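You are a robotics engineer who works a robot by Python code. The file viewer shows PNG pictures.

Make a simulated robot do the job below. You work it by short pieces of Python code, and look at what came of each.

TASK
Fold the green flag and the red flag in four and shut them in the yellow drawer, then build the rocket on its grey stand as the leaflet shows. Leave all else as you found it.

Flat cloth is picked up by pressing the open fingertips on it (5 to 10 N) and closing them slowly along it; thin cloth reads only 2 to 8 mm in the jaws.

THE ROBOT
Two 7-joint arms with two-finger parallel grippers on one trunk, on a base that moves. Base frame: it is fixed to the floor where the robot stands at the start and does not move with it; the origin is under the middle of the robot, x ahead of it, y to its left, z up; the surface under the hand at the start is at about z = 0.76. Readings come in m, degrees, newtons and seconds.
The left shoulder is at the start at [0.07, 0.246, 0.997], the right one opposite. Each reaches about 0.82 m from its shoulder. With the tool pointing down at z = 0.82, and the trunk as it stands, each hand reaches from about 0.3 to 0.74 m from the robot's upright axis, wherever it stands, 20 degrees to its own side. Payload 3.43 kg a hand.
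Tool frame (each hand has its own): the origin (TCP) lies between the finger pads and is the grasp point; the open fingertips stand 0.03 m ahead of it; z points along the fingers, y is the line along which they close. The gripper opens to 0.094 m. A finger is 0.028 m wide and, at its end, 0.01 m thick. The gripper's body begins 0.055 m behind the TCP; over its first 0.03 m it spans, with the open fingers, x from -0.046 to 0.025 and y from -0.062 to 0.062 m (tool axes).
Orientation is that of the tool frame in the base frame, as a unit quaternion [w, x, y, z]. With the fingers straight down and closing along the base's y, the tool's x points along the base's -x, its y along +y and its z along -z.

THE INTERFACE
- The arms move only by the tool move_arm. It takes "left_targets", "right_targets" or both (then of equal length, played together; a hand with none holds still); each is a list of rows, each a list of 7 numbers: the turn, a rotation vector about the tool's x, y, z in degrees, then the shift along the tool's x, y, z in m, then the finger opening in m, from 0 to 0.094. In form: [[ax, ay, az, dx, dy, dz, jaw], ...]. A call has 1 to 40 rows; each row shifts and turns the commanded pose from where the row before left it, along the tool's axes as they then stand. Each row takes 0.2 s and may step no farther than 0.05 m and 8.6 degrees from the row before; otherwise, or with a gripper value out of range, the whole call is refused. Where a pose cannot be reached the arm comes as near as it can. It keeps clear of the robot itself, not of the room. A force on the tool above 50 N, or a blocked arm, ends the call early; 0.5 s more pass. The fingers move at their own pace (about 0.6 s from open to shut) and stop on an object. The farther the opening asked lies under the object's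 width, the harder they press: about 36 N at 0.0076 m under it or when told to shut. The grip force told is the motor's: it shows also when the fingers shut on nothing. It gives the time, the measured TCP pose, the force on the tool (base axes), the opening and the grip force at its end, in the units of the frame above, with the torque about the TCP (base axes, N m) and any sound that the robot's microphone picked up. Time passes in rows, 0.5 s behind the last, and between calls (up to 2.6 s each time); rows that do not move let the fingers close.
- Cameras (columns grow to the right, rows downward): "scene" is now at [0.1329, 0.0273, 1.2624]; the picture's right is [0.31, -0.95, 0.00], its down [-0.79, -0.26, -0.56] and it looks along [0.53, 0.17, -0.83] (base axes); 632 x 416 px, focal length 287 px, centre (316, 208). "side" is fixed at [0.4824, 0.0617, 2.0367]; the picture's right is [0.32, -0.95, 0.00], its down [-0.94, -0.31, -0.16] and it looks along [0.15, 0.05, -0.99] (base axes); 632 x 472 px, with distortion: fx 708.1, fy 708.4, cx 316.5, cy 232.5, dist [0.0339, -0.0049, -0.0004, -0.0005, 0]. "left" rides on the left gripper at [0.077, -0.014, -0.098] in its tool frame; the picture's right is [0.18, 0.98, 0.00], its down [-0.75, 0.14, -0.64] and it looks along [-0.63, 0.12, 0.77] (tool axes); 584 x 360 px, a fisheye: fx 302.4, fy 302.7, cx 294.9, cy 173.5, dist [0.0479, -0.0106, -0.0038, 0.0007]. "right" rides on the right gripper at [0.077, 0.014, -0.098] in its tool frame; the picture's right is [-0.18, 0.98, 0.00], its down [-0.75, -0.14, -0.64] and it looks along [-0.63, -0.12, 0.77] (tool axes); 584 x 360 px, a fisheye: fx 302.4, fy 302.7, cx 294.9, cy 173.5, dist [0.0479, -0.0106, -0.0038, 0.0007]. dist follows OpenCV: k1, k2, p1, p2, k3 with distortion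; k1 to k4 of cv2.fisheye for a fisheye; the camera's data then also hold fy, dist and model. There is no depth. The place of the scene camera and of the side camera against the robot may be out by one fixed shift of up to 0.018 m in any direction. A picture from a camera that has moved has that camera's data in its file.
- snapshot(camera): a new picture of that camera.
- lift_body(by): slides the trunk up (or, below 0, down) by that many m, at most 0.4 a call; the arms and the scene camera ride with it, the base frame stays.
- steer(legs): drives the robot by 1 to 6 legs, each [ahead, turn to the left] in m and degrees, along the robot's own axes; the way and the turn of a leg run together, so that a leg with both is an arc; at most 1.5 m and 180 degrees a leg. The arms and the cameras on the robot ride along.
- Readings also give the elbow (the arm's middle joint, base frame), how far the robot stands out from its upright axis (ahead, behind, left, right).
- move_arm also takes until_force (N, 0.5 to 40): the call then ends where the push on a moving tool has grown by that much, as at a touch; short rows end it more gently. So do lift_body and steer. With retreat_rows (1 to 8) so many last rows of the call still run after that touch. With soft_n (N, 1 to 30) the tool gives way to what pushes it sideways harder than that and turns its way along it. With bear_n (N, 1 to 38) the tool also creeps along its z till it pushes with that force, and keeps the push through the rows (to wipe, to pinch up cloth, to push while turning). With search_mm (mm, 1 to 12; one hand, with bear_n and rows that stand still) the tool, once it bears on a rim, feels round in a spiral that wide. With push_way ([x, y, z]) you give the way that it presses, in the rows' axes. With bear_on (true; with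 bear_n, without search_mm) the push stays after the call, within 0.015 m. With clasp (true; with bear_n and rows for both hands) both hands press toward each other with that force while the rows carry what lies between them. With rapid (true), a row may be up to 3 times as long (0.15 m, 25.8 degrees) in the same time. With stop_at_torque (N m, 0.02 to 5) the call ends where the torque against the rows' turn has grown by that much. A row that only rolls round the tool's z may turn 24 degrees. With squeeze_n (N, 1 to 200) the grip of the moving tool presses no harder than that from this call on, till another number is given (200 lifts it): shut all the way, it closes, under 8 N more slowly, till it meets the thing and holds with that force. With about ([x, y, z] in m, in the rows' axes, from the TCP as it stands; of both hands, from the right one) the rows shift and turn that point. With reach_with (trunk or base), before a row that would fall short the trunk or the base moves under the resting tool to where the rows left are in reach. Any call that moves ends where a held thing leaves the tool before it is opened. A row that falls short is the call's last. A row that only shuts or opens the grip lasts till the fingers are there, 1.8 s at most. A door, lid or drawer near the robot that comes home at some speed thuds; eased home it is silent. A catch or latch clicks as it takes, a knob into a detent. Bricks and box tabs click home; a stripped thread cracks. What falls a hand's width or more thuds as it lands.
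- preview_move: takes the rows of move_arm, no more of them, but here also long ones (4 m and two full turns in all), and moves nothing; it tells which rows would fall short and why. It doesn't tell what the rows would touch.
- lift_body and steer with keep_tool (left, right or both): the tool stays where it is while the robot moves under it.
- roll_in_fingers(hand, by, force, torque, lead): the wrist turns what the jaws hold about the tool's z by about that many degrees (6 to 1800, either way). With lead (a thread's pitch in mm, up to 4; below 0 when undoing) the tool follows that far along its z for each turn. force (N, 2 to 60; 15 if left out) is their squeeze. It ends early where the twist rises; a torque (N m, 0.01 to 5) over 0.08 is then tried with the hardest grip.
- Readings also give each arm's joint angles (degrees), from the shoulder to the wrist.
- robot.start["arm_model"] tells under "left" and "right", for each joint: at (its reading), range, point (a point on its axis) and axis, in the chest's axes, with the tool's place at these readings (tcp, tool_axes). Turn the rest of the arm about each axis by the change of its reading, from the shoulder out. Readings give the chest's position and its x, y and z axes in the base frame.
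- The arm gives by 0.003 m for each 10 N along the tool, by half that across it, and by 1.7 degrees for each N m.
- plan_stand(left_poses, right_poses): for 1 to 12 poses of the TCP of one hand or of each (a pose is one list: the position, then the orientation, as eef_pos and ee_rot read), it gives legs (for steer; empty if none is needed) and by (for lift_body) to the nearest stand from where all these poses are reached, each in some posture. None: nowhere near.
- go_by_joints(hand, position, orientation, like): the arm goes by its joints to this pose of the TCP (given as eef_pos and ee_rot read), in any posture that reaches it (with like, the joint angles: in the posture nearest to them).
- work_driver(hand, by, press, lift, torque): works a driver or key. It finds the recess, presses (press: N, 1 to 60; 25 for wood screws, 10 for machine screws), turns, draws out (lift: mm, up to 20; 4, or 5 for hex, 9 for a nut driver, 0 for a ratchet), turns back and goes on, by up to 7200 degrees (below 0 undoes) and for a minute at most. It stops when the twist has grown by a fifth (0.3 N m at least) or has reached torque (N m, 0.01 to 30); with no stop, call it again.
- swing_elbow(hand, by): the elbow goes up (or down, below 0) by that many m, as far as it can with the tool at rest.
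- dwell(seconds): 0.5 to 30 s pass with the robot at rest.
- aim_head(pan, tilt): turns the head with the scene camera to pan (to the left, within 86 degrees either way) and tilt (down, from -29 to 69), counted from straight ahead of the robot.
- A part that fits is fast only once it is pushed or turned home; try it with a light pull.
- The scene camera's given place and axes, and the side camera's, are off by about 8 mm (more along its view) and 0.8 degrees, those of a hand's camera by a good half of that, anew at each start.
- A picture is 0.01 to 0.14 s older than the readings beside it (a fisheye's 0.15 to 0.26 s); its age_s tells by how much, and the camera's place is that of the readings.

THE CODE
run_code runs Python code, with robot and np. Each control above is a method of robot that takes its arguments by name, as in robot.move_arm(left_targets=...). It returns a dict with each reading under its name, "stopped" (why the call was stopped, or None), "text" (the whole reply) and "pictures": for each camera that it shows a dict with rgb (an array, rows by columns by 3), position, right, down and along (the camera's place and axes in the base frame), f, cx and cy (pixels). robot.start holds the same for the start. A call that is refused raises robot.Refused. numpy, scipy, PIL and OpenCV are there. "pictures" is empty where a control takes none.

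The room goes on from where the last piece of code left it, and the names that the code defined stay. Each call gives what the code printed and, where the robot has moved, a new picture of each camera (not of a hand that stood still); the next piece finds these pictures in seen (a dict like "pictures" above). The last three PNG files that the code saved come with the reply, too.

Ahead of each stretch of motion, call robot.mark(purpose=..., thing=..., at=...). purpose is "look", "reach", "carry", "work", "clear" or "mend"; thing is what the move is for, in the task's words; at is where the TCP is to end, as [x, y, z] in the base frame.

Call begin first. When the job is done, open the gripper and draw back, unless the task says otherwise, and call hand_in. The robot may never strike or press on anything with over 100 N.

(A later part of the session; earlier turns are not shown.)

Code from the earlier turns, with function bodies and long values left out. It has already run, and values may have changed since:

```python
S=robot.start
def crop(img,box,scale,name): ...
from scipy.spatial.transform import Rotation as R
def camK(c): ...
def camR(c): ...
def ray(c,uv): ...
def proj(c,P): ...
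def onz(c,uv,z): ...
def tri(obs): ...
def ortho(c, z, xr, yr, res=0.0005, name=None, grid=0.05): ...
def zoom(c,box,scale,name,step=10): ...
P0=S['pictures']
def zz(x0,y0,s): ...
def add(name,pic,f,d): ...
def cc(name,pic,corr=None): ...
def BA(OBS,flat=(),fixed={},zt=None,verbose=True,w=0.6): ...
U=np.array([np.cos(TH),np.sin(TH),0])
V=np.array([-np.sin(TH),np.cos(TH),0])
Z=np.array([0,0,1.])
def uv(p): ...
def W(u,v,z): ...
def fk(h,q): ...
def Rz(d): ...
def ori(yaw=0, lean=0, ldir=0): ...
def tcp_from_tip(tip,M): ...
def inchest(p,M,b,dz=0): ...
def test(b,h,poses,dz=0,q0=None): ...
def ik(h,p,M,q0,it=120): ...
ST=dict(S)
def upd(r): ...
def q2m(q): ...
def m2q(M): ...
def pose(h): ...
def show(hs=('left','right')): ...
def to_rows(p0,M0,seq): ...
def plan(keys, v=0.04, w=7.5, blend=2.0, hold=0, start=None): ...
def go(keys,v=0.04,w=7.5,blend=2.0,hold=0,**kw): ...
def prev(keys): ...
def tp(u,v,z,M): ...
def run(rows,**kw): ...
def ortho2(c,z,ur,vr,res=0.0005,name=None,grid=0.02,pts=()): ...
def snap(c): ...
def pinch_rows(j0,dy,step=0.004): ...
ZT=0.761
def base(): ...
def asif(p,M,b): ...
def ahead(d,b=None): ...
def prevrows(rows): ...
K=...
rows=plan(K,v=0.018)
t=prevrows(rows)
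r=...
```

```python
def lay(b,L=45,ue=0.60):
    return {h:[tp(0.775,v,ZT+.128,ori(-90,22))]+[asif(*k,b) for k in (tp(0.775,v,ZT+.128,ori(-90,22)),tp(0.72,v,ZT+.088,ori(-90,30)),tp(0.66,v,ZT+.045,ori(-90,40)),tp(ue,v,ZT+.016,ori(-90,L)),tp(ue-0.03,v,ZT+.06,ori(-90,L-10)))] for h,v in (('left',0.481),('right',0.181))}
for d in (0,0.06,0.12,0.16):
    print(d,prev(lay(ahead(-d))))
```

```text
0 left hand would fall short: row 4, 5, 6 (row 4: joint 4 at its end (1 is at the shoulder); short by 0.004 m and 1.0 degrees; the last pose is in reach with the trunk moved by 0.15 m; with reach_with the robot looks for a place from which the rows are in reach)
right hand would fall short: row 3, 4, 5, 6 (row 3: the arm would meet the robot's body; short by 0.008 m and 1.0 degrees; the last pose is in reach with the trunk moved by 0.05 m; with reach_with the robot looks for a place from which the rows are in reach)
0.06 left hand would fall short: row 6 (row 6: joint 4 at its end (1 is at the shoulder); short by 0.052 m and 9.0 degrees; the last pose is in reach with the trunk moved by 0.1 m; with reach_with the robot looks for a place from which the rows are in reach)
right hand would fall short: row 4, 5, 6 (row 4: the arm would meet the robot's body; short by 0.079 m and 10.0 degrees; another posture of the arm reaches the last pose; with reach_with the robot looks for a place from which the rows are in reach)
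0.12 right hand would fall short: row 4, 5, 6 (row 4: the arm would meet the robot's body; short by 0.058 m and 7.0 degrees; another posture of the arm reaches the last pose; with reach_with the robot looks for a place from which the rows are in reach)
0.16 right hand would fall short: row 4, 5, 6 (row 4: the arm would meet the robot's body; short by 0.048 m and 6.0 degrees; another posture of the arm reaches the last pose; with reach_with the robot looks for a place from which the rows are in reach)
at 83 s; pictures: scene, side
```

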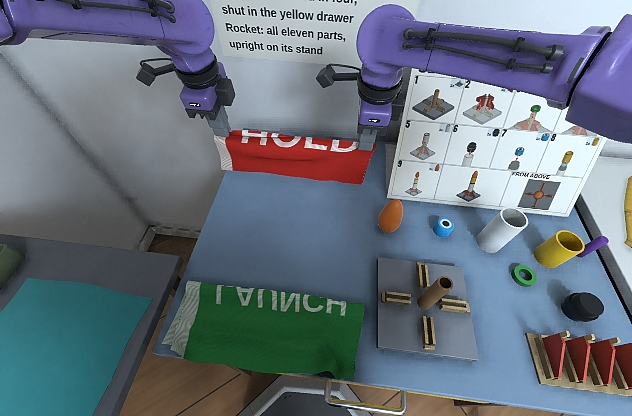

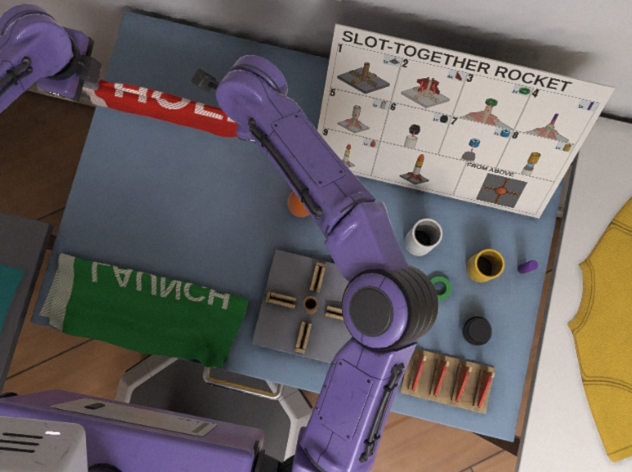

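```python
def ori2(yaw,lf,ls):
    # lf: fingers lean away from robot; ls: fingers lean to the left
    return R.from_rotvec(-V*np.radians(lf)).as_matrix()@R.from_rotvec(U*np.radians(ls)).as_matrix()@ori(yaw)
for d in (0.12,0.17):
  b=ahead(-d)
  for L,ls in ((25,0),(30,0),(35,0),(35,-12),(35,12),(42,-15)):
    K={h:[tp(0.775,v,ZT+.128,ori(-90,20))]+[asif(*k,b) for k in (tp(0.775,v,ZT+.128,ori(-90,20)),tp(0.72,v,ZT+.088,ori2(-90,22,s/2)),tp(0.66,v,ZT+.045,ori2(-90,(22+L)/2,s*.8)),tp(0.6,v,ZT+.016,ori2(-90,L,s)),tp(0.58,v,ZT+.06,ori2(-90,L-10,s)))] for h,v,s in (('left',0.481,0),('right',0.181,ls))}
    print(d,L,ls,prev(K)[:150])
```

```text
0.12 25 0 right hand would fall short: row 5 (row 5: the arm would meet the robot's body; short by 0.044 m and 1.0 degrees; another posture of the arm reaches t
0.12 30 0 right hand would fall short: row 5, 6 (row 5: the arm would meet the robot's body; short by 0.066 m and 4.0 degrees; another posture of the arm reache
0.12 35 0 right hand would fall short: row 4, 5, 6 (row 4: the arm would meet the robot's body; short by 0.01 m and 1.0 degrees; another posture of the arm reac
0.12 35 -12 right hand would fall short: row 4, 5, 6 (row 4: the arm would meet the robot's body; short by 0.028 m and 3.0 degrees; another posture of the arm rea
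0.12 35 12 right hand would fall short: row 5, 6 (row 5: the arm would meet the robot's body; short by 0.066 m and 6.0 degrees; another posture of the arm reache
0.12 42 -15 right hand would fall short: row 4, 5, 6 (row 4: the arm would meet the robot's body; short by 0.041 m and 6.0 degrees; another posture of the arm rea
0.17 25 0 right hand would fall short: row 5 (row 5: the arm would meet the robot's body; short by 0.01 m and 0.0 degrees; another posture of the arm reaches th
0.17 30 0 right hand would fall short: row 5 (row 5: the arm would meet the robot's body; short by 0.046 m and 3.0 degrees; another posture of the arm reaches t
0.17 35 0 right hand would fall short: row 5, 6 (row 5: the arm would meet the robot's body; short by 0.058 m and 5.0 degrees; another posture of the arm reache
0.17 35 -12 right hand would fall short: row 4, 5, 6 (row 4: the arm would meet the robot's body; short by 0.005 m and 0.0 degrees; another posture of the arm rea
0.17 35 12 right hand would fall short: row 5 (row 5: the arm would meet the robot's body; short by 0.044 m and 4.0 degrees; another posture of the arm reaches t
0.17 42 -15 right hand would fall short: row 4, 5, 6 (row 4: the arm would meet the robot's body; short by 0.023 m and 3.0 degrees; another posture of the arm rea
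at 83 s; pictures: scene, side
```

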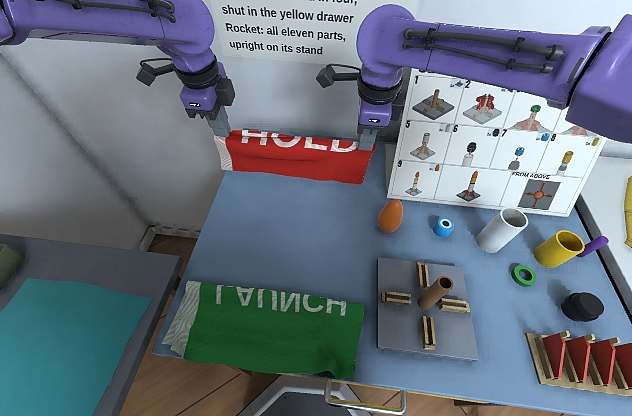

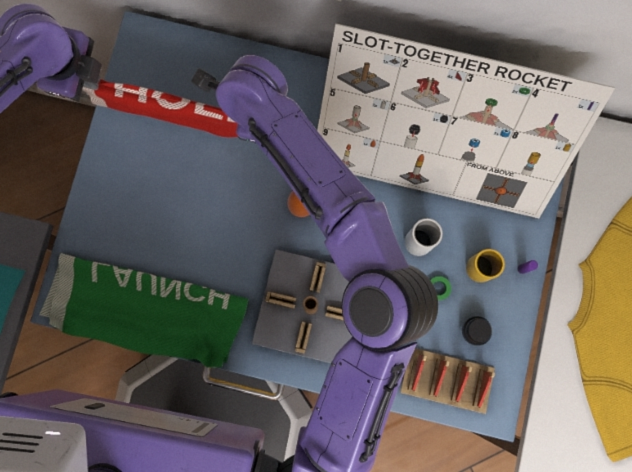

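```python
def asif2(p,M,b,dz): p,M=asif(p,M,b); return p-dz*Z,M
for d,dz in ((0.17,-0.08),(0.17,-0.14),(0.22,0),(0.22,-0.08),(0.25,-0.08)):
  b=ahead(-d)
  for L in (32,42):
    K={h:[asif2(*k,b,dz) for k in (tp(0.72,v,ZT+.088,ori2(-90,28,s/2)),tp(0.66,v,ZT+.045,ori2(-90,(28+L)/2,s*.8)),tp(0.6,v,ZT+.016,ori2(-90,L,s)),tp(0.58,v,ZT+.06,ori2(-80,L-10,s)))] for h,v,s in (('left',0.481,0),('right',0.181,0))}
    print(d,dz,L,prev(K)[:150])
```

```text
0.17 -0.08 32 right hand would fall short: row 3 (row 3: the arm would meet the robot's body; short by 0.007 m and 0.0 degrees; another posture of the arm reaches t
0.17 -0.08 42 right hand would fall short: row 3, 4 (row 3: the arm would meet the robot's body; short by 0.058 m and 6.0 degrees; another posture of the arm reache
0.17 -0.14 32 every row is in reach
0.17 -0.14 42 right hand would fall short: row 3 (row 3: the arm would meet the robot's body; short by 0.022 m and 2.0 degrees; another posture of the arm reaches t
0.22 0 32 right hand would fall short: row 3 (row 3: the arm would meet the robot's body; short by 0.025 m and 1.0 degrees; another posture of the arm reaches t
0.22 0 42 right hand would fall short: row 3, 4 (row 3: the arm would meet the robot's body; short by 0.067 m and 7.0 degrees; another posture of the arm reache
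0.22 -0.08 32 every row is in reach
0.22 -0.08 42 right hand would fall short: row 3, 4 (row 3: the arm would meet the robot's body; short by 0.044 m and 5.0 degrees; another posture of the arm reache
0.25 -0.08 32 every row is in reach
0.25 -0.08 42 right hand would fall short: row 3 (row 3: the arm would meet the robot's body; short by 0.032 m and 3.0 degrees; another posture of the arm reaches t
at 83 s; pictures: scene, side
```

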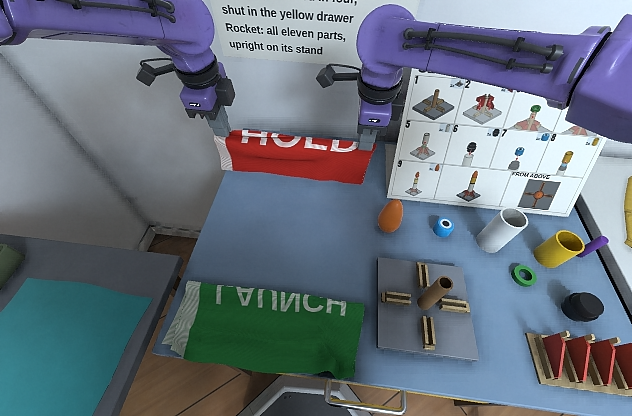

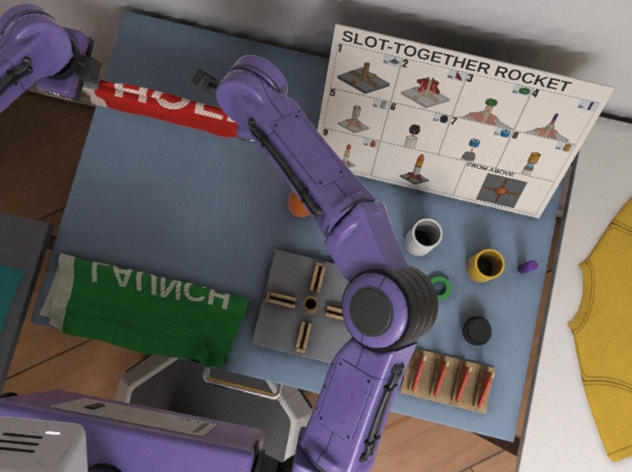

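```python
robot.mark(purpose='work',thing='red flag',at=list(W(0.585,0.481,0.80)))
r=upd(robot.lift_body(by=-0.085,keep_tool='both')); show()
K={h:[(*tp(0.755,v,ZT+.132,ori(-90,29)),0)] for h,v in (('left',0.481),('right',0.181))}
rows=plan(K,v=0.02,w=5); t=prevrows(rows); print(t)
if 'every row' in t:
    r=run(rows); show()
    b=ahead(-0.215); print(prev({h:[asif(*pose(h),b)] for h in ('left','right')}))
```

```text
left uvz [0.8272 0.4808 0.9377] tip [0.8311 0.4809 0.908 ] z [ 0.1316  0.0045 -0.9913] y [ 0.9913 -0.0069  0.1315] F [ 0.  -0.9  0.3] T [-0.07  0.05 -0.02] jaw 0.0024 36.1 q [142.5, 12.6, 19.9, 72.0, -1.5, -80.7, -54.6] elb [0.4755 0.538  1.183 ]
right uvz [0.8274 0.1817 0.9369] tip [0.8314 0.1816 0.9072] z [ 0.134  -0.0037 -0.991 ] y [ 0.991  -0.0007  0.134 ] F [ 0.   0.5 -0.5] T [0.12 0.02 0.01] jaw 0.0024 25.2 q [125.0, 12.9, 59.7, 66.9, -26.6, -97.7, 166.7] elb [ 0.5532 -0.0444  1.127 ]
t 85.5 stopped None base [0.2042, 0.2435, 7.2] chest z 0.9737
every row is in reach
left uvz [0.7404 0.4812 0.9178] tip [0.7551 0.481  0.8916] z [ 0.4897 -0.0057 -0.8719] y [ 0.8719 -0.0031  0.4897] F [ 0.8 -1.2  1.1] T [-0.17  0.22 -0.1 ] jaw 0.0024 36.5 q [169.4, 15.4, 9.7, 116.6, -26.6, -33.9, -54.5] elb [0.3602 0.5517 1.243 ]
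right uvz [0.7402 0.1807 0.9193] tip [0.7548 0.1808 0.8931] z [ 0.4864  0.0061 -0.8737] y [0.8737 0.0026 0.4864] F [0.4 1.5 0. ] T [0.16 0.07 0.04] jaw 0.0024 25.3 q [157.5, 9.9, 37.8, 109.9, -42.6, -51.5, 172.5] elb [ 0.4411 -0.042   1.23  ]
t 87.5 stopped None base [0.2043, 0.2435, 7.2] chest z 0.9725
every row is in reach
at 88 s; pictures: scene, right, left, side
```

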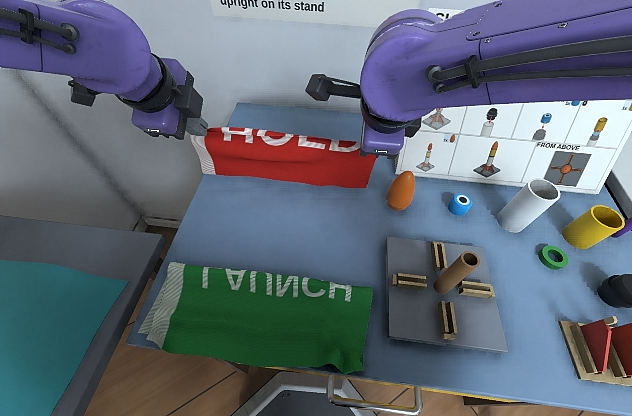

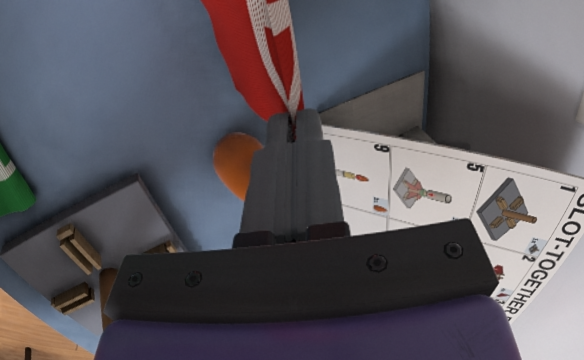

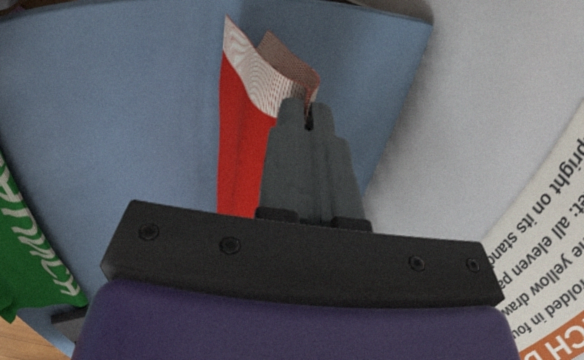

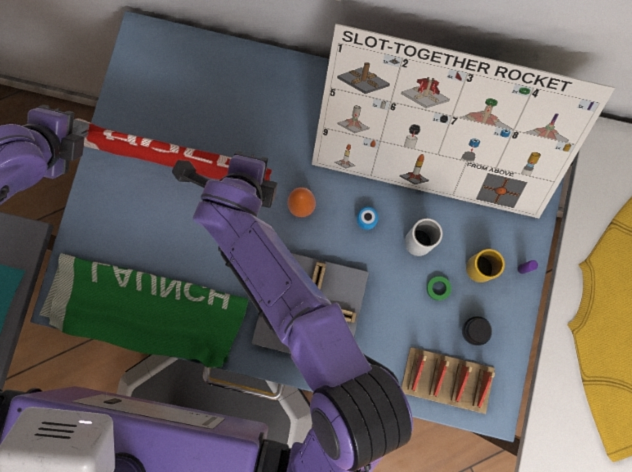

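```python
r=upd(robot.steer(legs=[[-0.215,0]],keep_tool='both')); show(); print(base())
K={h:[(*k,0) for k in (tp(0.712,v,ZT+.098,ori(-90,29)),tp(0.655,v,ZT+.048,ori(-90,31)),tp(0.598,v,ZT+.011,ori(-90,33)))] for h,v in (('left',0.481),('right',0.181))}
rows=plan(K,v=0.015,w=5); t=prevrows(rows); print(t)
if 'every row' in t: r=run(rows); show()
ortho2(cc('side',snap('side')),0.757,(0.40,0.80),(0.10,0.56),0.00035,'a.png')
```

```text
left uvz [0.7409 0.4811 0.9183] tip [0.7556 0.481  0.8922] z [ 0.4901 -0.0026 -0.8717] y [ 0.8717 -0.0024  0.4901] F [ 0.5 -0.3  0.3] T [-0.2   0.13 -0.07] jaw 0.0024 35.8 q [125.9, 10.2, 23.1, 50.9, -14.1, -59.0, -63.9] elb [0.3155 0.5169 1.119 ]
right uvz [0.741  0.1804 0.9189] tip [0.7556 0.1805 0.8927] z [ 0.4863  0.0034 -0.8738] y [0.8738 0.0033 0.4863] F [-0.5  0.7 -0.2] T [ 0.12 -0.07  0.05] jaw 0.0024 25.2 q [119.5, -2.8, 40.1, 42.9, -30.5, -70.0, 145.6] elb [0.3535 0.0197 1.095 ]
t 93.3 stopped None base [-0.009, 0.2151, 7.1] chest z 0.9728
[0.0116 0.2159 2.7967]
every row is in reach
left uvz [0.5812 0.4805 0.7982] tip [0.5976 0.4804 0.7731] z [ 0.5465 -0.0007 -0.8375] y [ 0.8374 -0.0022  0.5465] F [ 0.8 -0.5  0.5] T [-0.12  0.15 -0.06] jaw 0.0024 35.8 q [147.7, 4.7, 3.4, 109.9, -33.9, -7.0, -57.9] elb [0.2477 0.4959 1.201 ]
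right uvz [0.5815 0.181  0.7977] tip [0.5977 0.1811 0.7725] z [ 0.5405  0.0021 -0.8413] y [0.8413 0.0014 0.5405] F [0.3 0.7 0.2] T [0.1  0.05 0.03] jaw 0.0024 24.8 q [146.7, -15.0, 20.9, 102.6, -46.3, -21.5, 170.1] elb [0.2647 0.0664 1.189 ]
t 97.1 stopped None base [-0.0089, 0.2151, 7.1] chest z 0.9731
at 97 s; pictures: scene, right, left, side, a.png
```

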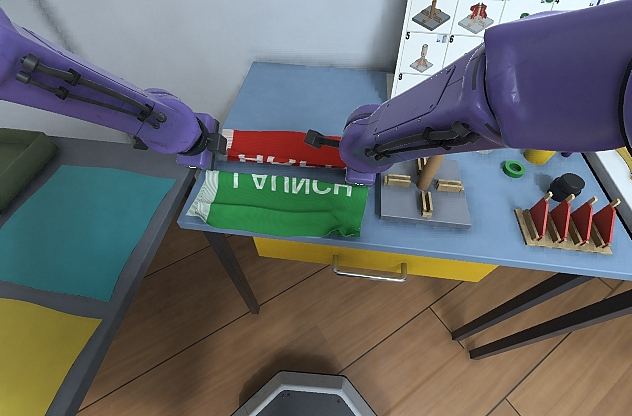

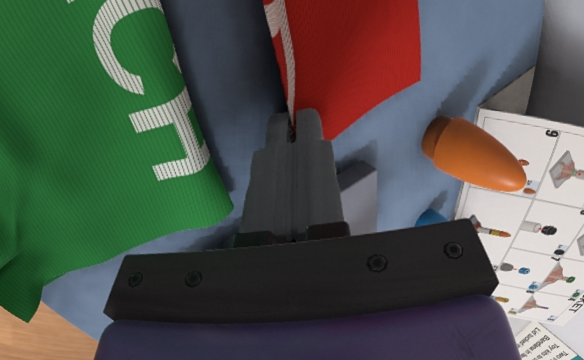

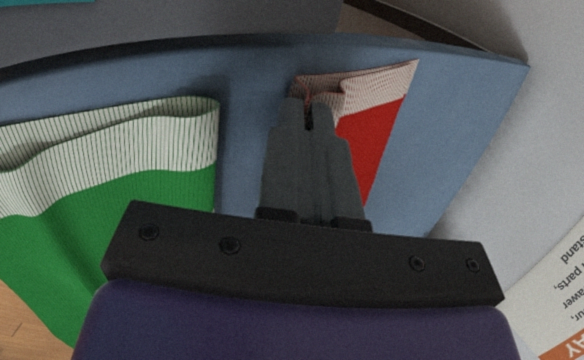

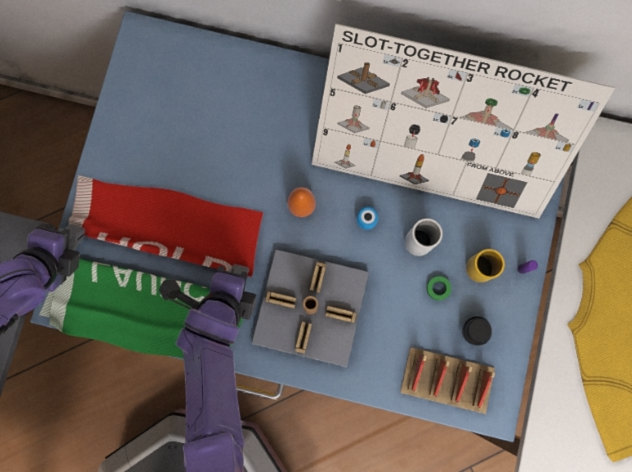

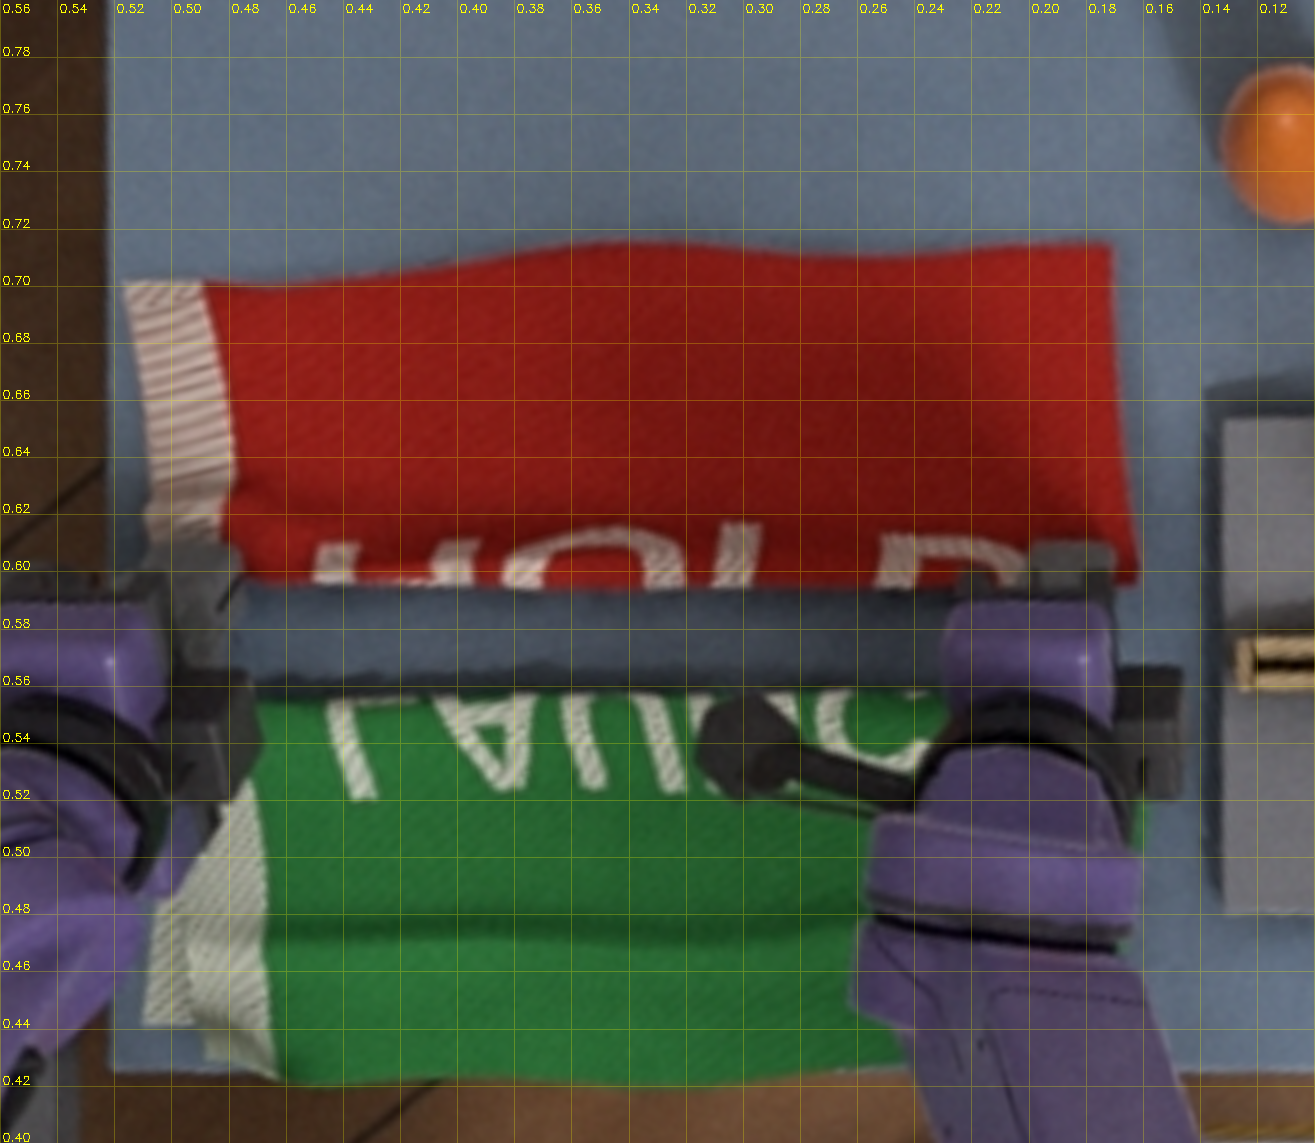

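```python
robot.mark(purpose='clear',thing='red flag',at=list(W(0.57,0.481,0.87)))
r=run({h:[[0,0,0,0,0,-0.002,0.018]]*2 for h in ('left','right')})
K={'left':[(*tp(0.586,0.481,ZT+.04,ori(-90,28)),0.028),(*tp(0.585,0.47,ZT+.10,ori(-60,15)),0.04)],'right':[(*tp(0.586,0.181,ZT+.04,ori(-90,28)),0.028),(*tp(0.575,0.185,ZT+.10,ori(-55,15)),0.028)]}
rows=plan(K,v=[0.015,0.03]); t=prevrows(rows); print(t)
if 'every row' in t: r=run(rows); show()
ortho2(cc('side',snap('side')),0.757,(0.36,0.80),(0.04,0.56),0.00035,'a.png')
HB=np.array([0.395,0.681])
def hpose(u,v,L,yaw=90,depth=0.018,back=0):
    M=ori(yaw,L); return W(u,v,HB[1])+M[:,2]*(depth-0.03-back),M
for d in (0.05,0.08,0.11):
    b=ahead(-d)
    K={'right':[tp(0.50,0.17,0.92,ori(10,10)),asif(*hpose(0.395,0.11,30,90,back=0.13),b)]+[asif(*k,b) for k in (hpose(0.395,0.11,35),hpose(0.33,0.11,27),hpose(0.26,0.11,18),hpose(0.19,0.11,8))]}
    print(d,b,prev(K))
```

```text
every row is in reach
left uvz [0.578  0.4703 0.8902] tip [0.5857 0.4702 0.8612] z [ 0.2555 -0.0032 -0.9668] y [0.8361 0.5028 0.2193] F [0.2 0.3 0.4] T [-0.1   0.04 -0.03] jaw 0.0393 0.1 q [152.2, 9.0, 10.2, 93.8, -3.6, -53.6, -34.3] elb [0.227  0.5135 1.214 ]
right uvz [0.5678 0.1849 0.8896] tip [0.5755 0.1851 0.8606] z [ 0.2577  0.0038 -0.9662] y [0.7915 0.5727 0.2134] F [-0.4 -0.3 -0.1] T [ 0.06 -0.05 -0.02] jaw 0.0264 0.0 q [141.5, 7.5, 40.0, 89.7, -26.4, -66.0, 126.2] elb [ 0.2921 -0.0359  1.186 ]
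t 100.1 stopped None base [-0.0089, 0.2151, 7.1] chest z 0.9735
0.05 (np.float64(-0.03829275426168226), np.float64(0.2134933040543637), np.float64(2.7966918787310755)) right hand would fall short: row 2, 3, 5, 6 (row 2: joint 4 at its end (1 is at the shoulder); short by 0.021 m and 8.0 degrees; the last pose is in reach with the trunk moved by 0.1 m; with reach_with the robot looks for a place from which the rows are in reach)
0.08 (np.float64(-0.06825702294604653), np.float64(0.21202954102325974), np.float64(2.7966918787310755)) right hand would fall short: row 6 (row 6: joint 4 at its end (1 is at the shoulder); short by 0.069 m and 10.0 degrees; the last pose is in reach with the trunk moved by 0.1 m; with reach_with the robot looks for a place from which the rows are in reach)
0.11 (np.float64(-0.0982212916304108), np.float64(0.2105657779921558), np.float64(2.7966918787310755)) right hand would fall short: row 6 (row 6: joint 4 at its end (1 is at the shoulder); short by 0.017 m and 2.0 degrees; the last pose is in reach with the trunk moved by 0.05 m; with reach_with the robot looks for a place from which the rows are in reach)
at 100 s; pictures: scene, right, left, side, a.png
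```

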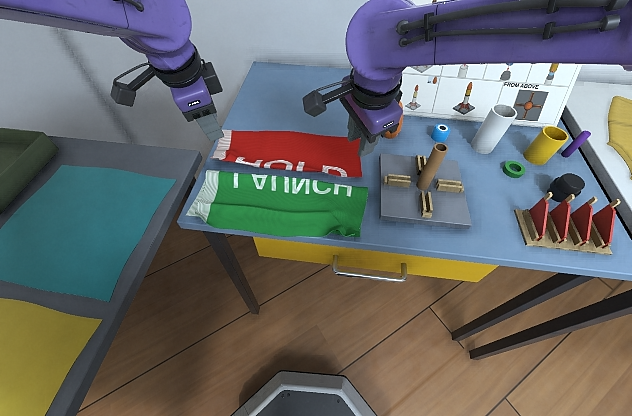

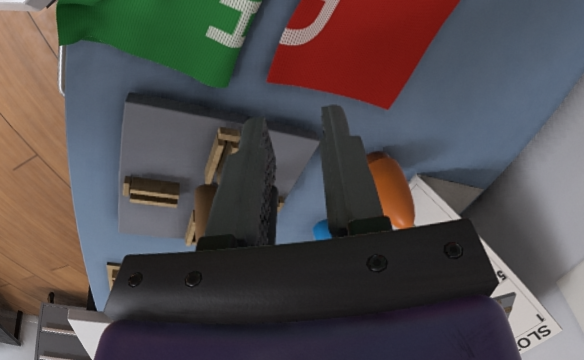

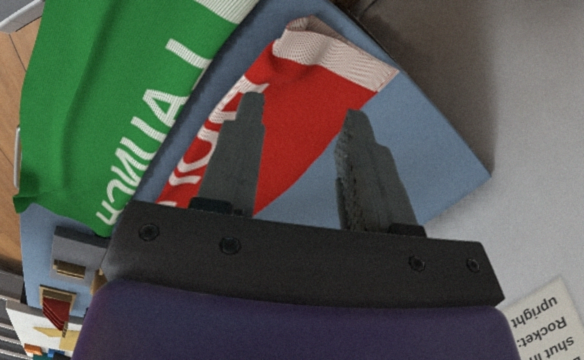

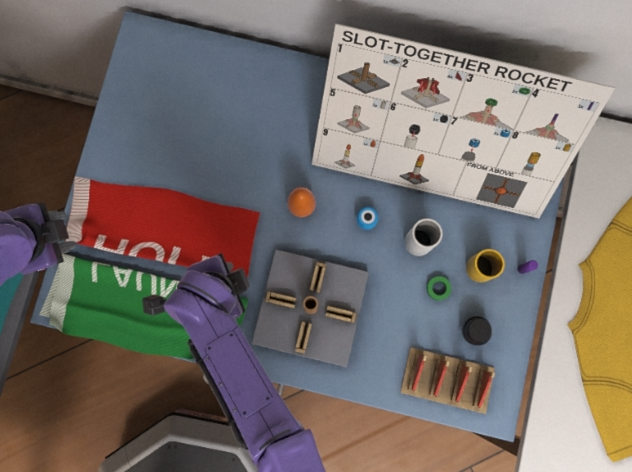

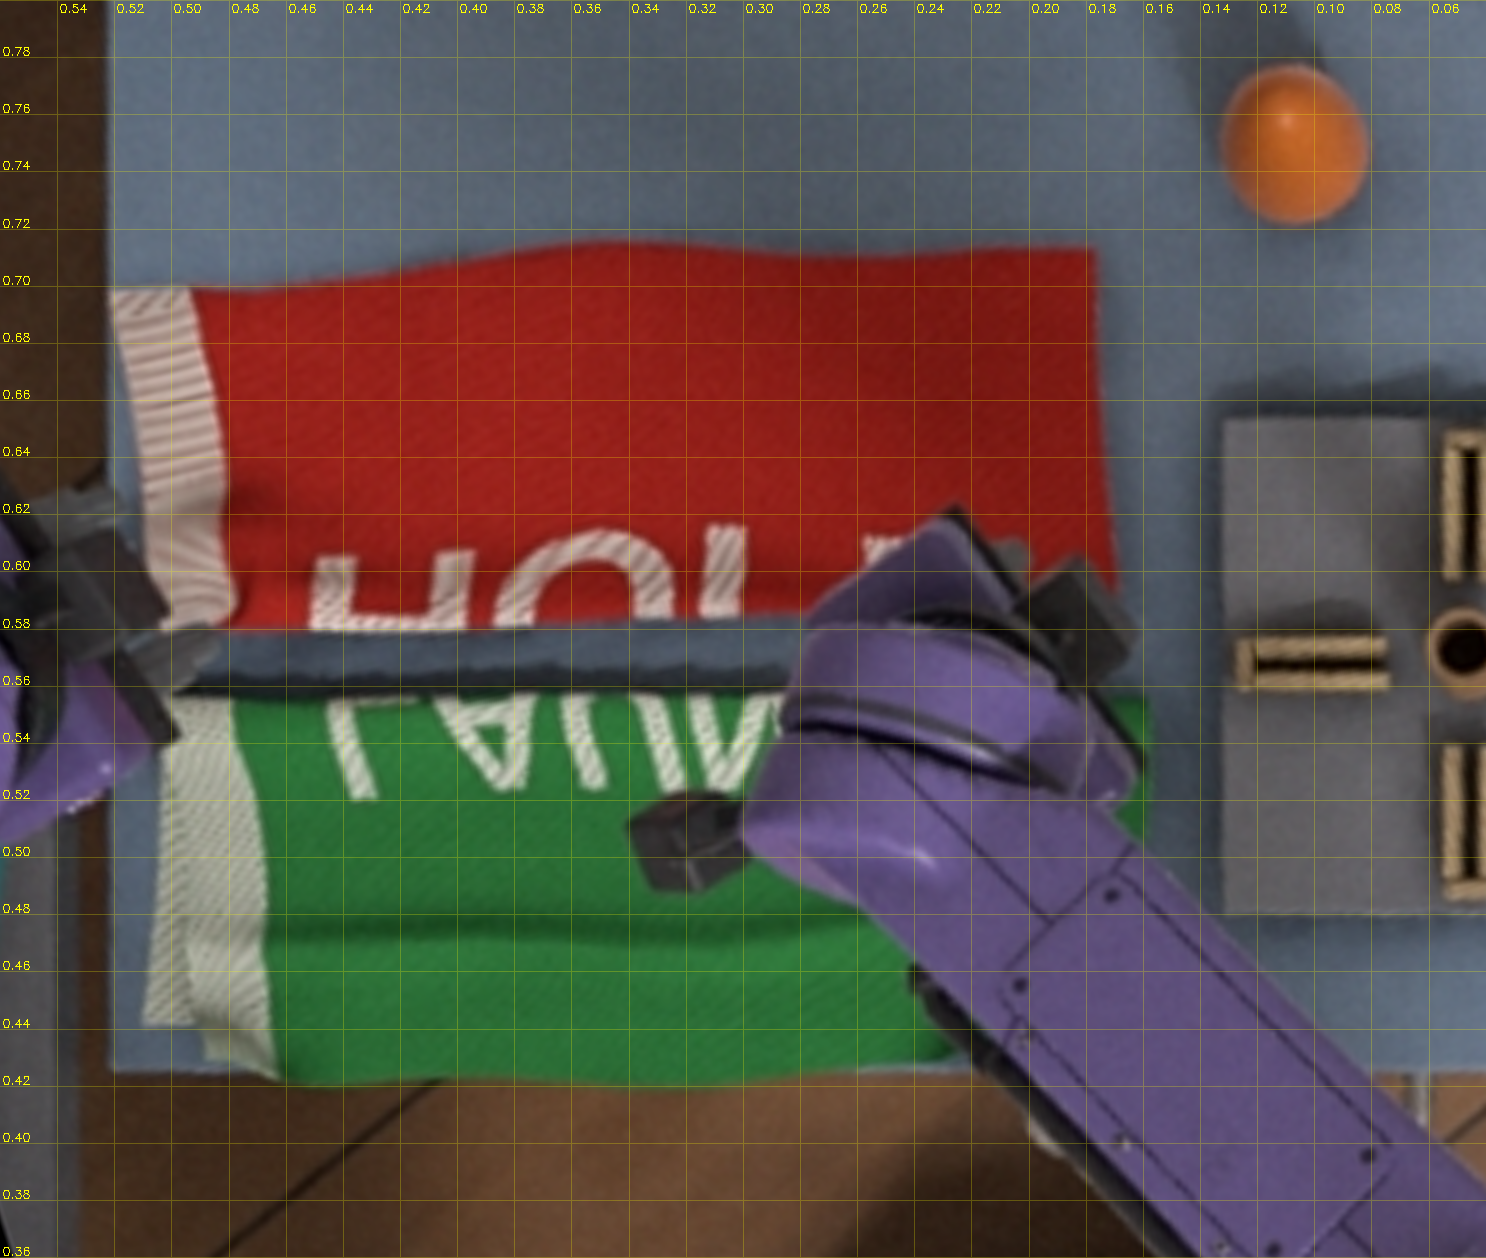

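```python
for d,dz in ((0.09,0.08),(0.10,0.06),(0.11,0.05),(0.09,0.12)):
    b=ahead(-d); A=lambda ks:[asif2(*k,b,dz) for k in ks]
    print('---',d,dz,np.round(b,3))
    K={'right':A([tp(0.43,0.16,0.90,ori(10,15)),hpose(0.395,0.10,33,90,back=0.10),hpose(0.395,0.10,35),hpose(0.33,0.10,27),hpose(0.26,0.10,18),hpose(0.185,0.10,8),hpose(0.185,0.10,5,back=0.06),
        tp(0.33,0.2,0.84,ori(45,5)),tp(0.49,0.335,0.79,ori(0,8)),tp(0.49,0.335,ZT,ori(0,8)),tp(0.47,0.31,0.95,ori(0,8)),tp(0.32,0.0,0.92,ori(0,0)),tp(0.32,-0.07,0.81,ori(0,0)),tp(0.32,0.02,0.72,ori2(0,0,-20)),tp(0.32,0.10,0.655,ori2(0,0,-38))])}
    print(prev(K)[:260])
    K={'left':A([tp(0.6,0.38,0.85,ori(0,20)),tp(0.647,0.343,ZT,ori(0,22)),tp(0.6,0.34,0.95,ori(0,15)),tp(0.45,0.34,0.95,ori(0,0)),tp(0.32,0.33,0.92,ori(0,0)),tp(0.32,0.33,0.81,ori(0,0)),tp(0.32,0.24,0.72,ori2(0,0,20)),tp(0.32,0.16,0.655,ori2(0,0,38))])}
    print(prev(K)[:260])
```

```text
--- 0.09 0.08 [-0.078  0.212  2.797]
right hand would fall short: row 7 (row 7: joint 4 at its end (1 is at the shoulder); short by 0.04 m and 2.0 degrees; another posture of the arm reaches the last pose; with reach_with the robot looks for a place from which the rows are in reach)
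left hand would fall short: row 8 (row 8: the arm would meet the robot's body; short by 0.025 m and 4.0 degrees; the last pose is in reach with the trunk moved by -0.1 m; with reach_with the robot looks for a place from which the rows are in reach)
--- 0.1 0.06 [-0.088  0.211  2.797]
right hand would fall short: row 7 (row 7: joint 4 at its end (1 is at the shoulder); short by 0.049 m and 3.0 degrees; another posture of the arm reaches the last pose; with reach_with the robot looks for a place from which the rows are in reach)
left hand would fall short: row 8 (row 8: the arm would meet the robot's body; short by 0.022 m and 3.0 degrees; the last pose is in reach with the trunk moved by -0.1 m; with reach_with the robot looks for a place from which the rows are in reach)
--- 0.11 0.05 [-0.098  0.211  2.797]
right hand would fall short: row 7 (row 7: joint 4 at its end (1 is at the shoulder); short by 0.045 m and 3.0 degrees; another posture of the arm reaches the last pose; with reach_with the robot looks for a place from which the rows are in reach)
left hand would fall short: row 8 (row 8: the arm would meet the robot's body; short by 0.02 m and 3.0 degrees; the last pose is in reach with the trunk moved by -0.1 m; with reach_with the robot looks for a place from which the rows are in reach)
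--- 0.09 0.12 [-0.078  0.212  2.797]
every row is in reach
left hand would fall short: row 8 (row 8: the arm would meet the robot's body; short by 0.034 m and 6.0 degrees; the last pose is in reach with the trunk moved by -0.15 m; with reach_with the robot looks for a place from which the rows are in reach)
at 100 s; pictures: scene, side
```

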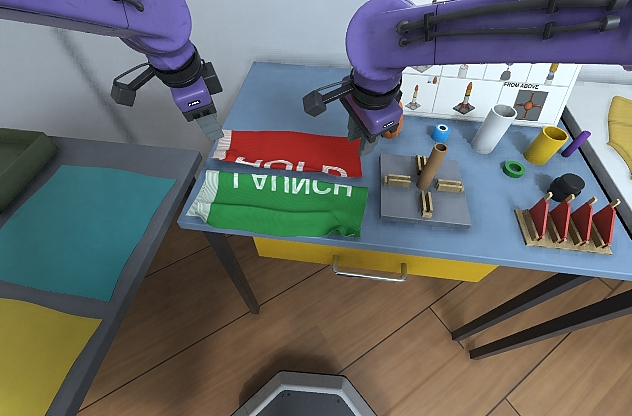

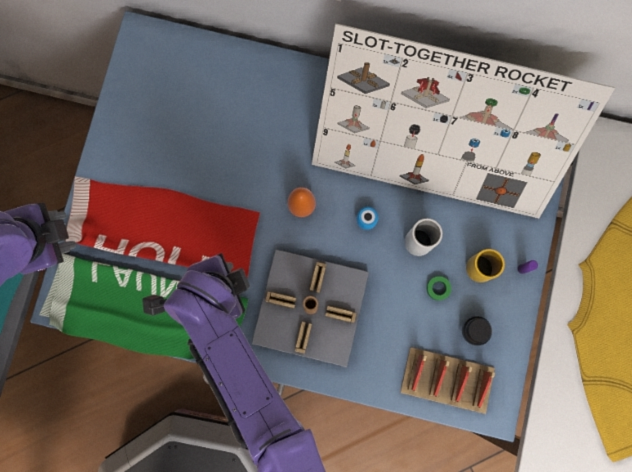

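```python
robot.mark(purpose='reach',thing='yellow drawer',at=list(hpose(0.395,0.10,35)[0]))
upd(robot.lift_body(by=0.11)); upd(robot.steer(legs=[[-0.09,0]])); show(); print(base())
K={'right':[(*tp(0.42,0.15,0.88,ori(15,15)),0.028),(*hpose(0.395,0.105,32,80,back=0.12),0.028),(*hpose(0.395,0.105,35,90,back=0.06),0.028)],
   'left':[(*tp(0.50,0.50,0.95,ori(-35,15)),0.05),(*tp(0.505,0.53,0.93,ori(-10,15)),0.05),(*tp(0.505,0.535,0.925,ori(-5,15)),0.05)]}
rows=plan(K,v=[0.04,0.04,0.025],w=8); t=prevrows(rows); print(len(rows['right']),t)
if 'every row' in t: r=run(rows); show()
```

```text
left uvz [0.4855 0.4658 1.0013] tip [0.4932 0.4657 0.9723] z [ 0.2566 -0.0015 -0.9665] y [0.8358 0.5026 0.2211] F [0.2 0.2 1. ] T [-0.04  0.08  0.  ] jaw 0.0393 0.0 q [152.3, 9.0, 10.1, 93.8, -3.3, -53.7, -34.4] elb [0.1353 0.5083 1.323 ]
right uvz [0.4755 0.1807 1.0013] tip [0.4832 0.1808 0.9723] z [ 0.2578  0.0041 -0.9662] y [0.7905 0.5742 0.2134] F [-0.7 -0.5  0. ] T [ 0.11 -0.07  0.  ] jaw 0.0264 0.1 q [141.8, 7.4, 39.9, 89.6, -26.0, -66.0, 125.9] elb [ 0.2006 -0.04    1.296 ]
t 103.7 stopped None base [-0.0949, 0.2036, 6.8] chest z 1.0826
[-0.0807  0.2114  2.7967]
22 every row is in reach
left uvz [0.4989 0.5352 0.9533] tip [0.5067 0.5351 0.9243] z [ 0.2606 -0.0012 -0.9655] y [0.0839 0.9962 0.0214] F [0.4 0.5 1.2] T [-0.09  0.11 -0.02] jaw 0.0492 0.1 q [146.4, 5.5, -3.4, 91.4, 11.5, -46.3, -1.4] elb [0.1607 0.4995 1.3061]
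right uvz [0.3547 0.1051 0.7394] tip [0.3719 0.105  0.7148] z [ 0.5735 -0.0049 -0.8192] y [-0.8192  0.002  -0.5735] F [-0.1 -0.8  0. ] T [ 0.12 -0.01  0.05] jaw 0.0264 0.0 q [116.7, 10.4, 27.9, 126.7, -127.4, -61.2, 70.0] elb [ 0.2725 -0.0566  1.188 ]
t 108.6 stopped None base [-0.0948, 0.2036, 6.8] chest z 1.0819
at 109 s; pictures: scene, right, left, side
```

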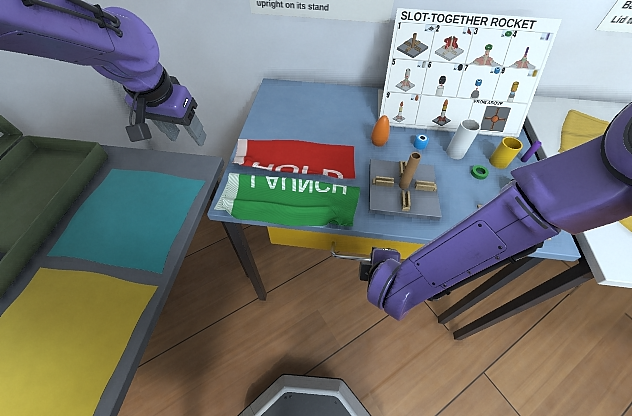

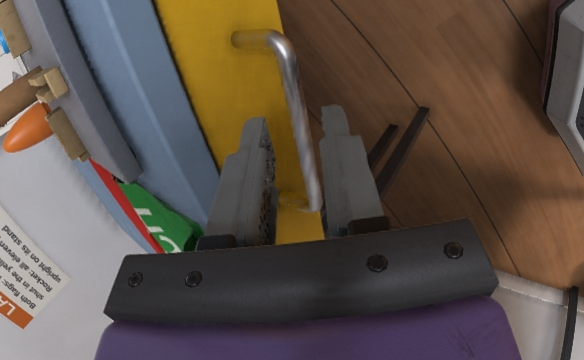

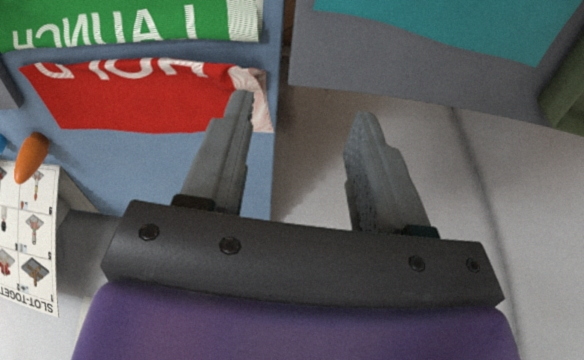

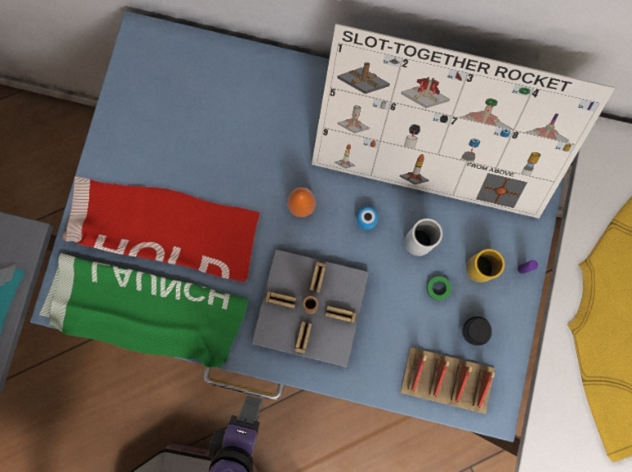

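```python
P5=dict(seen)
def toolpts(h,pts,st=None):
    p,M=(pose(h) if st is None else st); return p+np.array(pts)@M.T
for nm,c in (('raw',P0['right']),('cor',cc('right',P0['right']))):
    st=(np.array(S['right_eef_pos']),q2m(S['right_ee_rot']))
    print(nm,proj(c,toolpts('right',[[0.014,-0.047,0.03],[0.014,0.047,0.03],[-0.014,-0.047,0.03],[-0.014,0.047,0.03],[0.014,-0.0225,0.03],[0.014,0.0225,0.03]],st)))
c=cc('right',P5['right']); im=c['rgb'].copy()
for v in np.linspace(0.07,0.2,14):
    q=proj(c,W(0.395,v,0.679))[0]; im[int(round(q[1])),int(round(q[0]))]=(255,0,0)
    q=proj(c,W(0.395,v,0.683))[0]; im[int(round(q[1])),int(round(q[0]))]=(0,255,0)
zoom(im,(200,10,380,230),6,'a.png')
```

```text
raw [[199.1084 122.0383]
 [391.0253  90.035 ]
 [217.3249 165.3596]
 [391.382  139.1807]
 [245.6874 112.7538]
 [339.6156  96.9948]]
cor [[201.9906 125.716 ]
 [389.7516  95.6147]
 [219.478  167.9119]
 [389.9238 143.2908]
 [247.6704 117.0453]
 [339.4749 102.244 ]]
at 109 s; pictures: a.png
```

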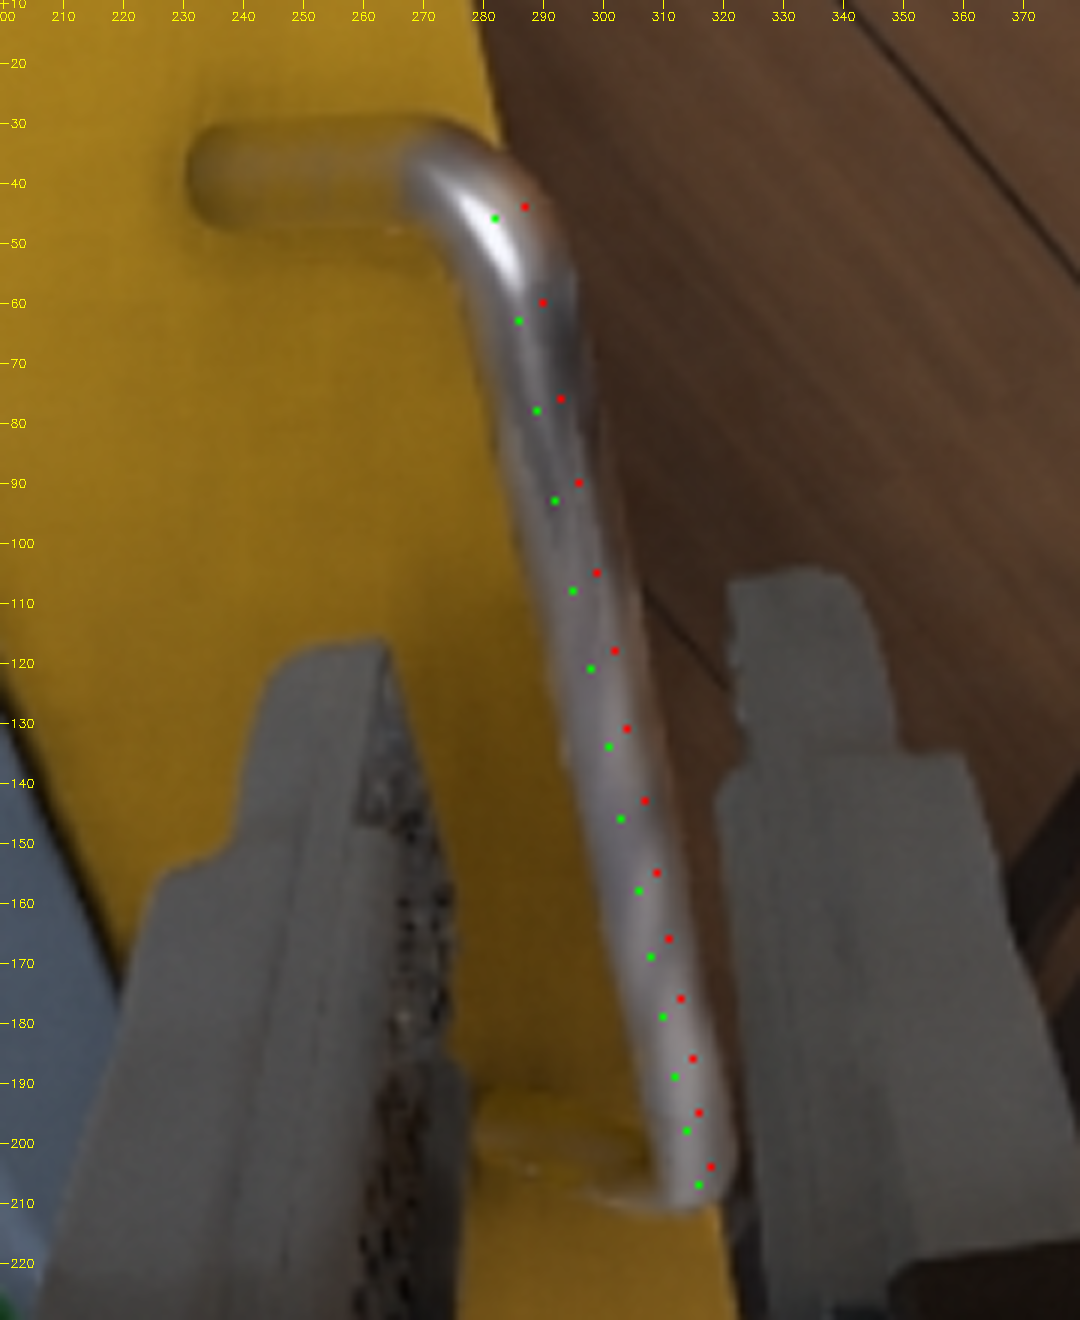

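```python
HB[1]=0.682
r=go({'right':[(*hpose(0.395,0.105,35,90,back=0.0),0.028)]},v=0.015); show(['right'])
if not r['bad'] and np.linalg.norm(ST['right_wrist_force'])<5:
    robot.mark(purpose='work',thing='yellow drawer',at=list(hpose(0.185,0.105,6)[0]))
    r=run({'right':[[0,0,0,0,0,0,0.0]]},squeeze_n=15); show(['right'])
    K={'right':[(*hpose(0.37,0.105,35),0),(*hpose(0.30,0.105,26),0),(*hpose(0.185,0.105,6),0)]}
    rows=plan(K,v=0.012); t=prevrows(rows); print(t)
    if 'every row' in t: r=run(rows,until_force=22); show(['right'])
```

```text
right uvz [0.3879 0.1054 0.6916] tip [0.4051 0.1055 0.667 ] z [ 0.5735  0.0004 -0.8192] y [-0.8192 -0.0053 -0.5735] F [0.  0.2 0.4] T [ 0.    0.03 -0.02] jaw 0.0264 0.1 q [108.0, 8.8, 26.0, 115.1, -132.4, -56.7, 67.8] elb [ 0.2862 -0.0485  1.146 ]
t 110.3 stopped None base [-0.0948, 0.2036, 6.8] chest z 1.0819
  >> left_mean force: [0.31, 0.48, 1.01] | right_mean force: [1.75, -0.03, 1.61]
right uvz [0.3898 0.1055 0.6926] tip [0.407  0.1056 0.6681] z [ 0.575   0.0048 -0.8181] y [-0.8181 -0.0054 -0.575 ] F [3.6 0.1 2.7] T [-0.01 -0.11  0.05] jaw 0.012 13.9 q [108.2, 9.0, 25.9, 115.0, -132.8, -56.3, 67.5] elb [ 0.2861 -0.0495  1.146 ]
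t 111.6 stopped None base [-0.0947, 0.2036, 6.8] chest z 1.0819
every row is in reach
right uvz [0.1838 0.1054 0.6944] tip [0.1872 0.1053 0.6646] z [ 0.1129 -0.0039 -0.9936] y [-0.9936 -0.0063 -0.1128] F [ 4.9 -0.8  3.8] T [-0.12 -0.09  0.21] jaw 0.012 14.0 q [110.5, 7.9, 29.8, 136.6, -116.9, -49.4, 64.2] elb [ 0.2836 -0.0423  1.159 ]
t 120.6 stopped None base [-0.0948, 0.2036, 6.8] chest z 1.0819
at 121 s; pictures: scene, right, side
```

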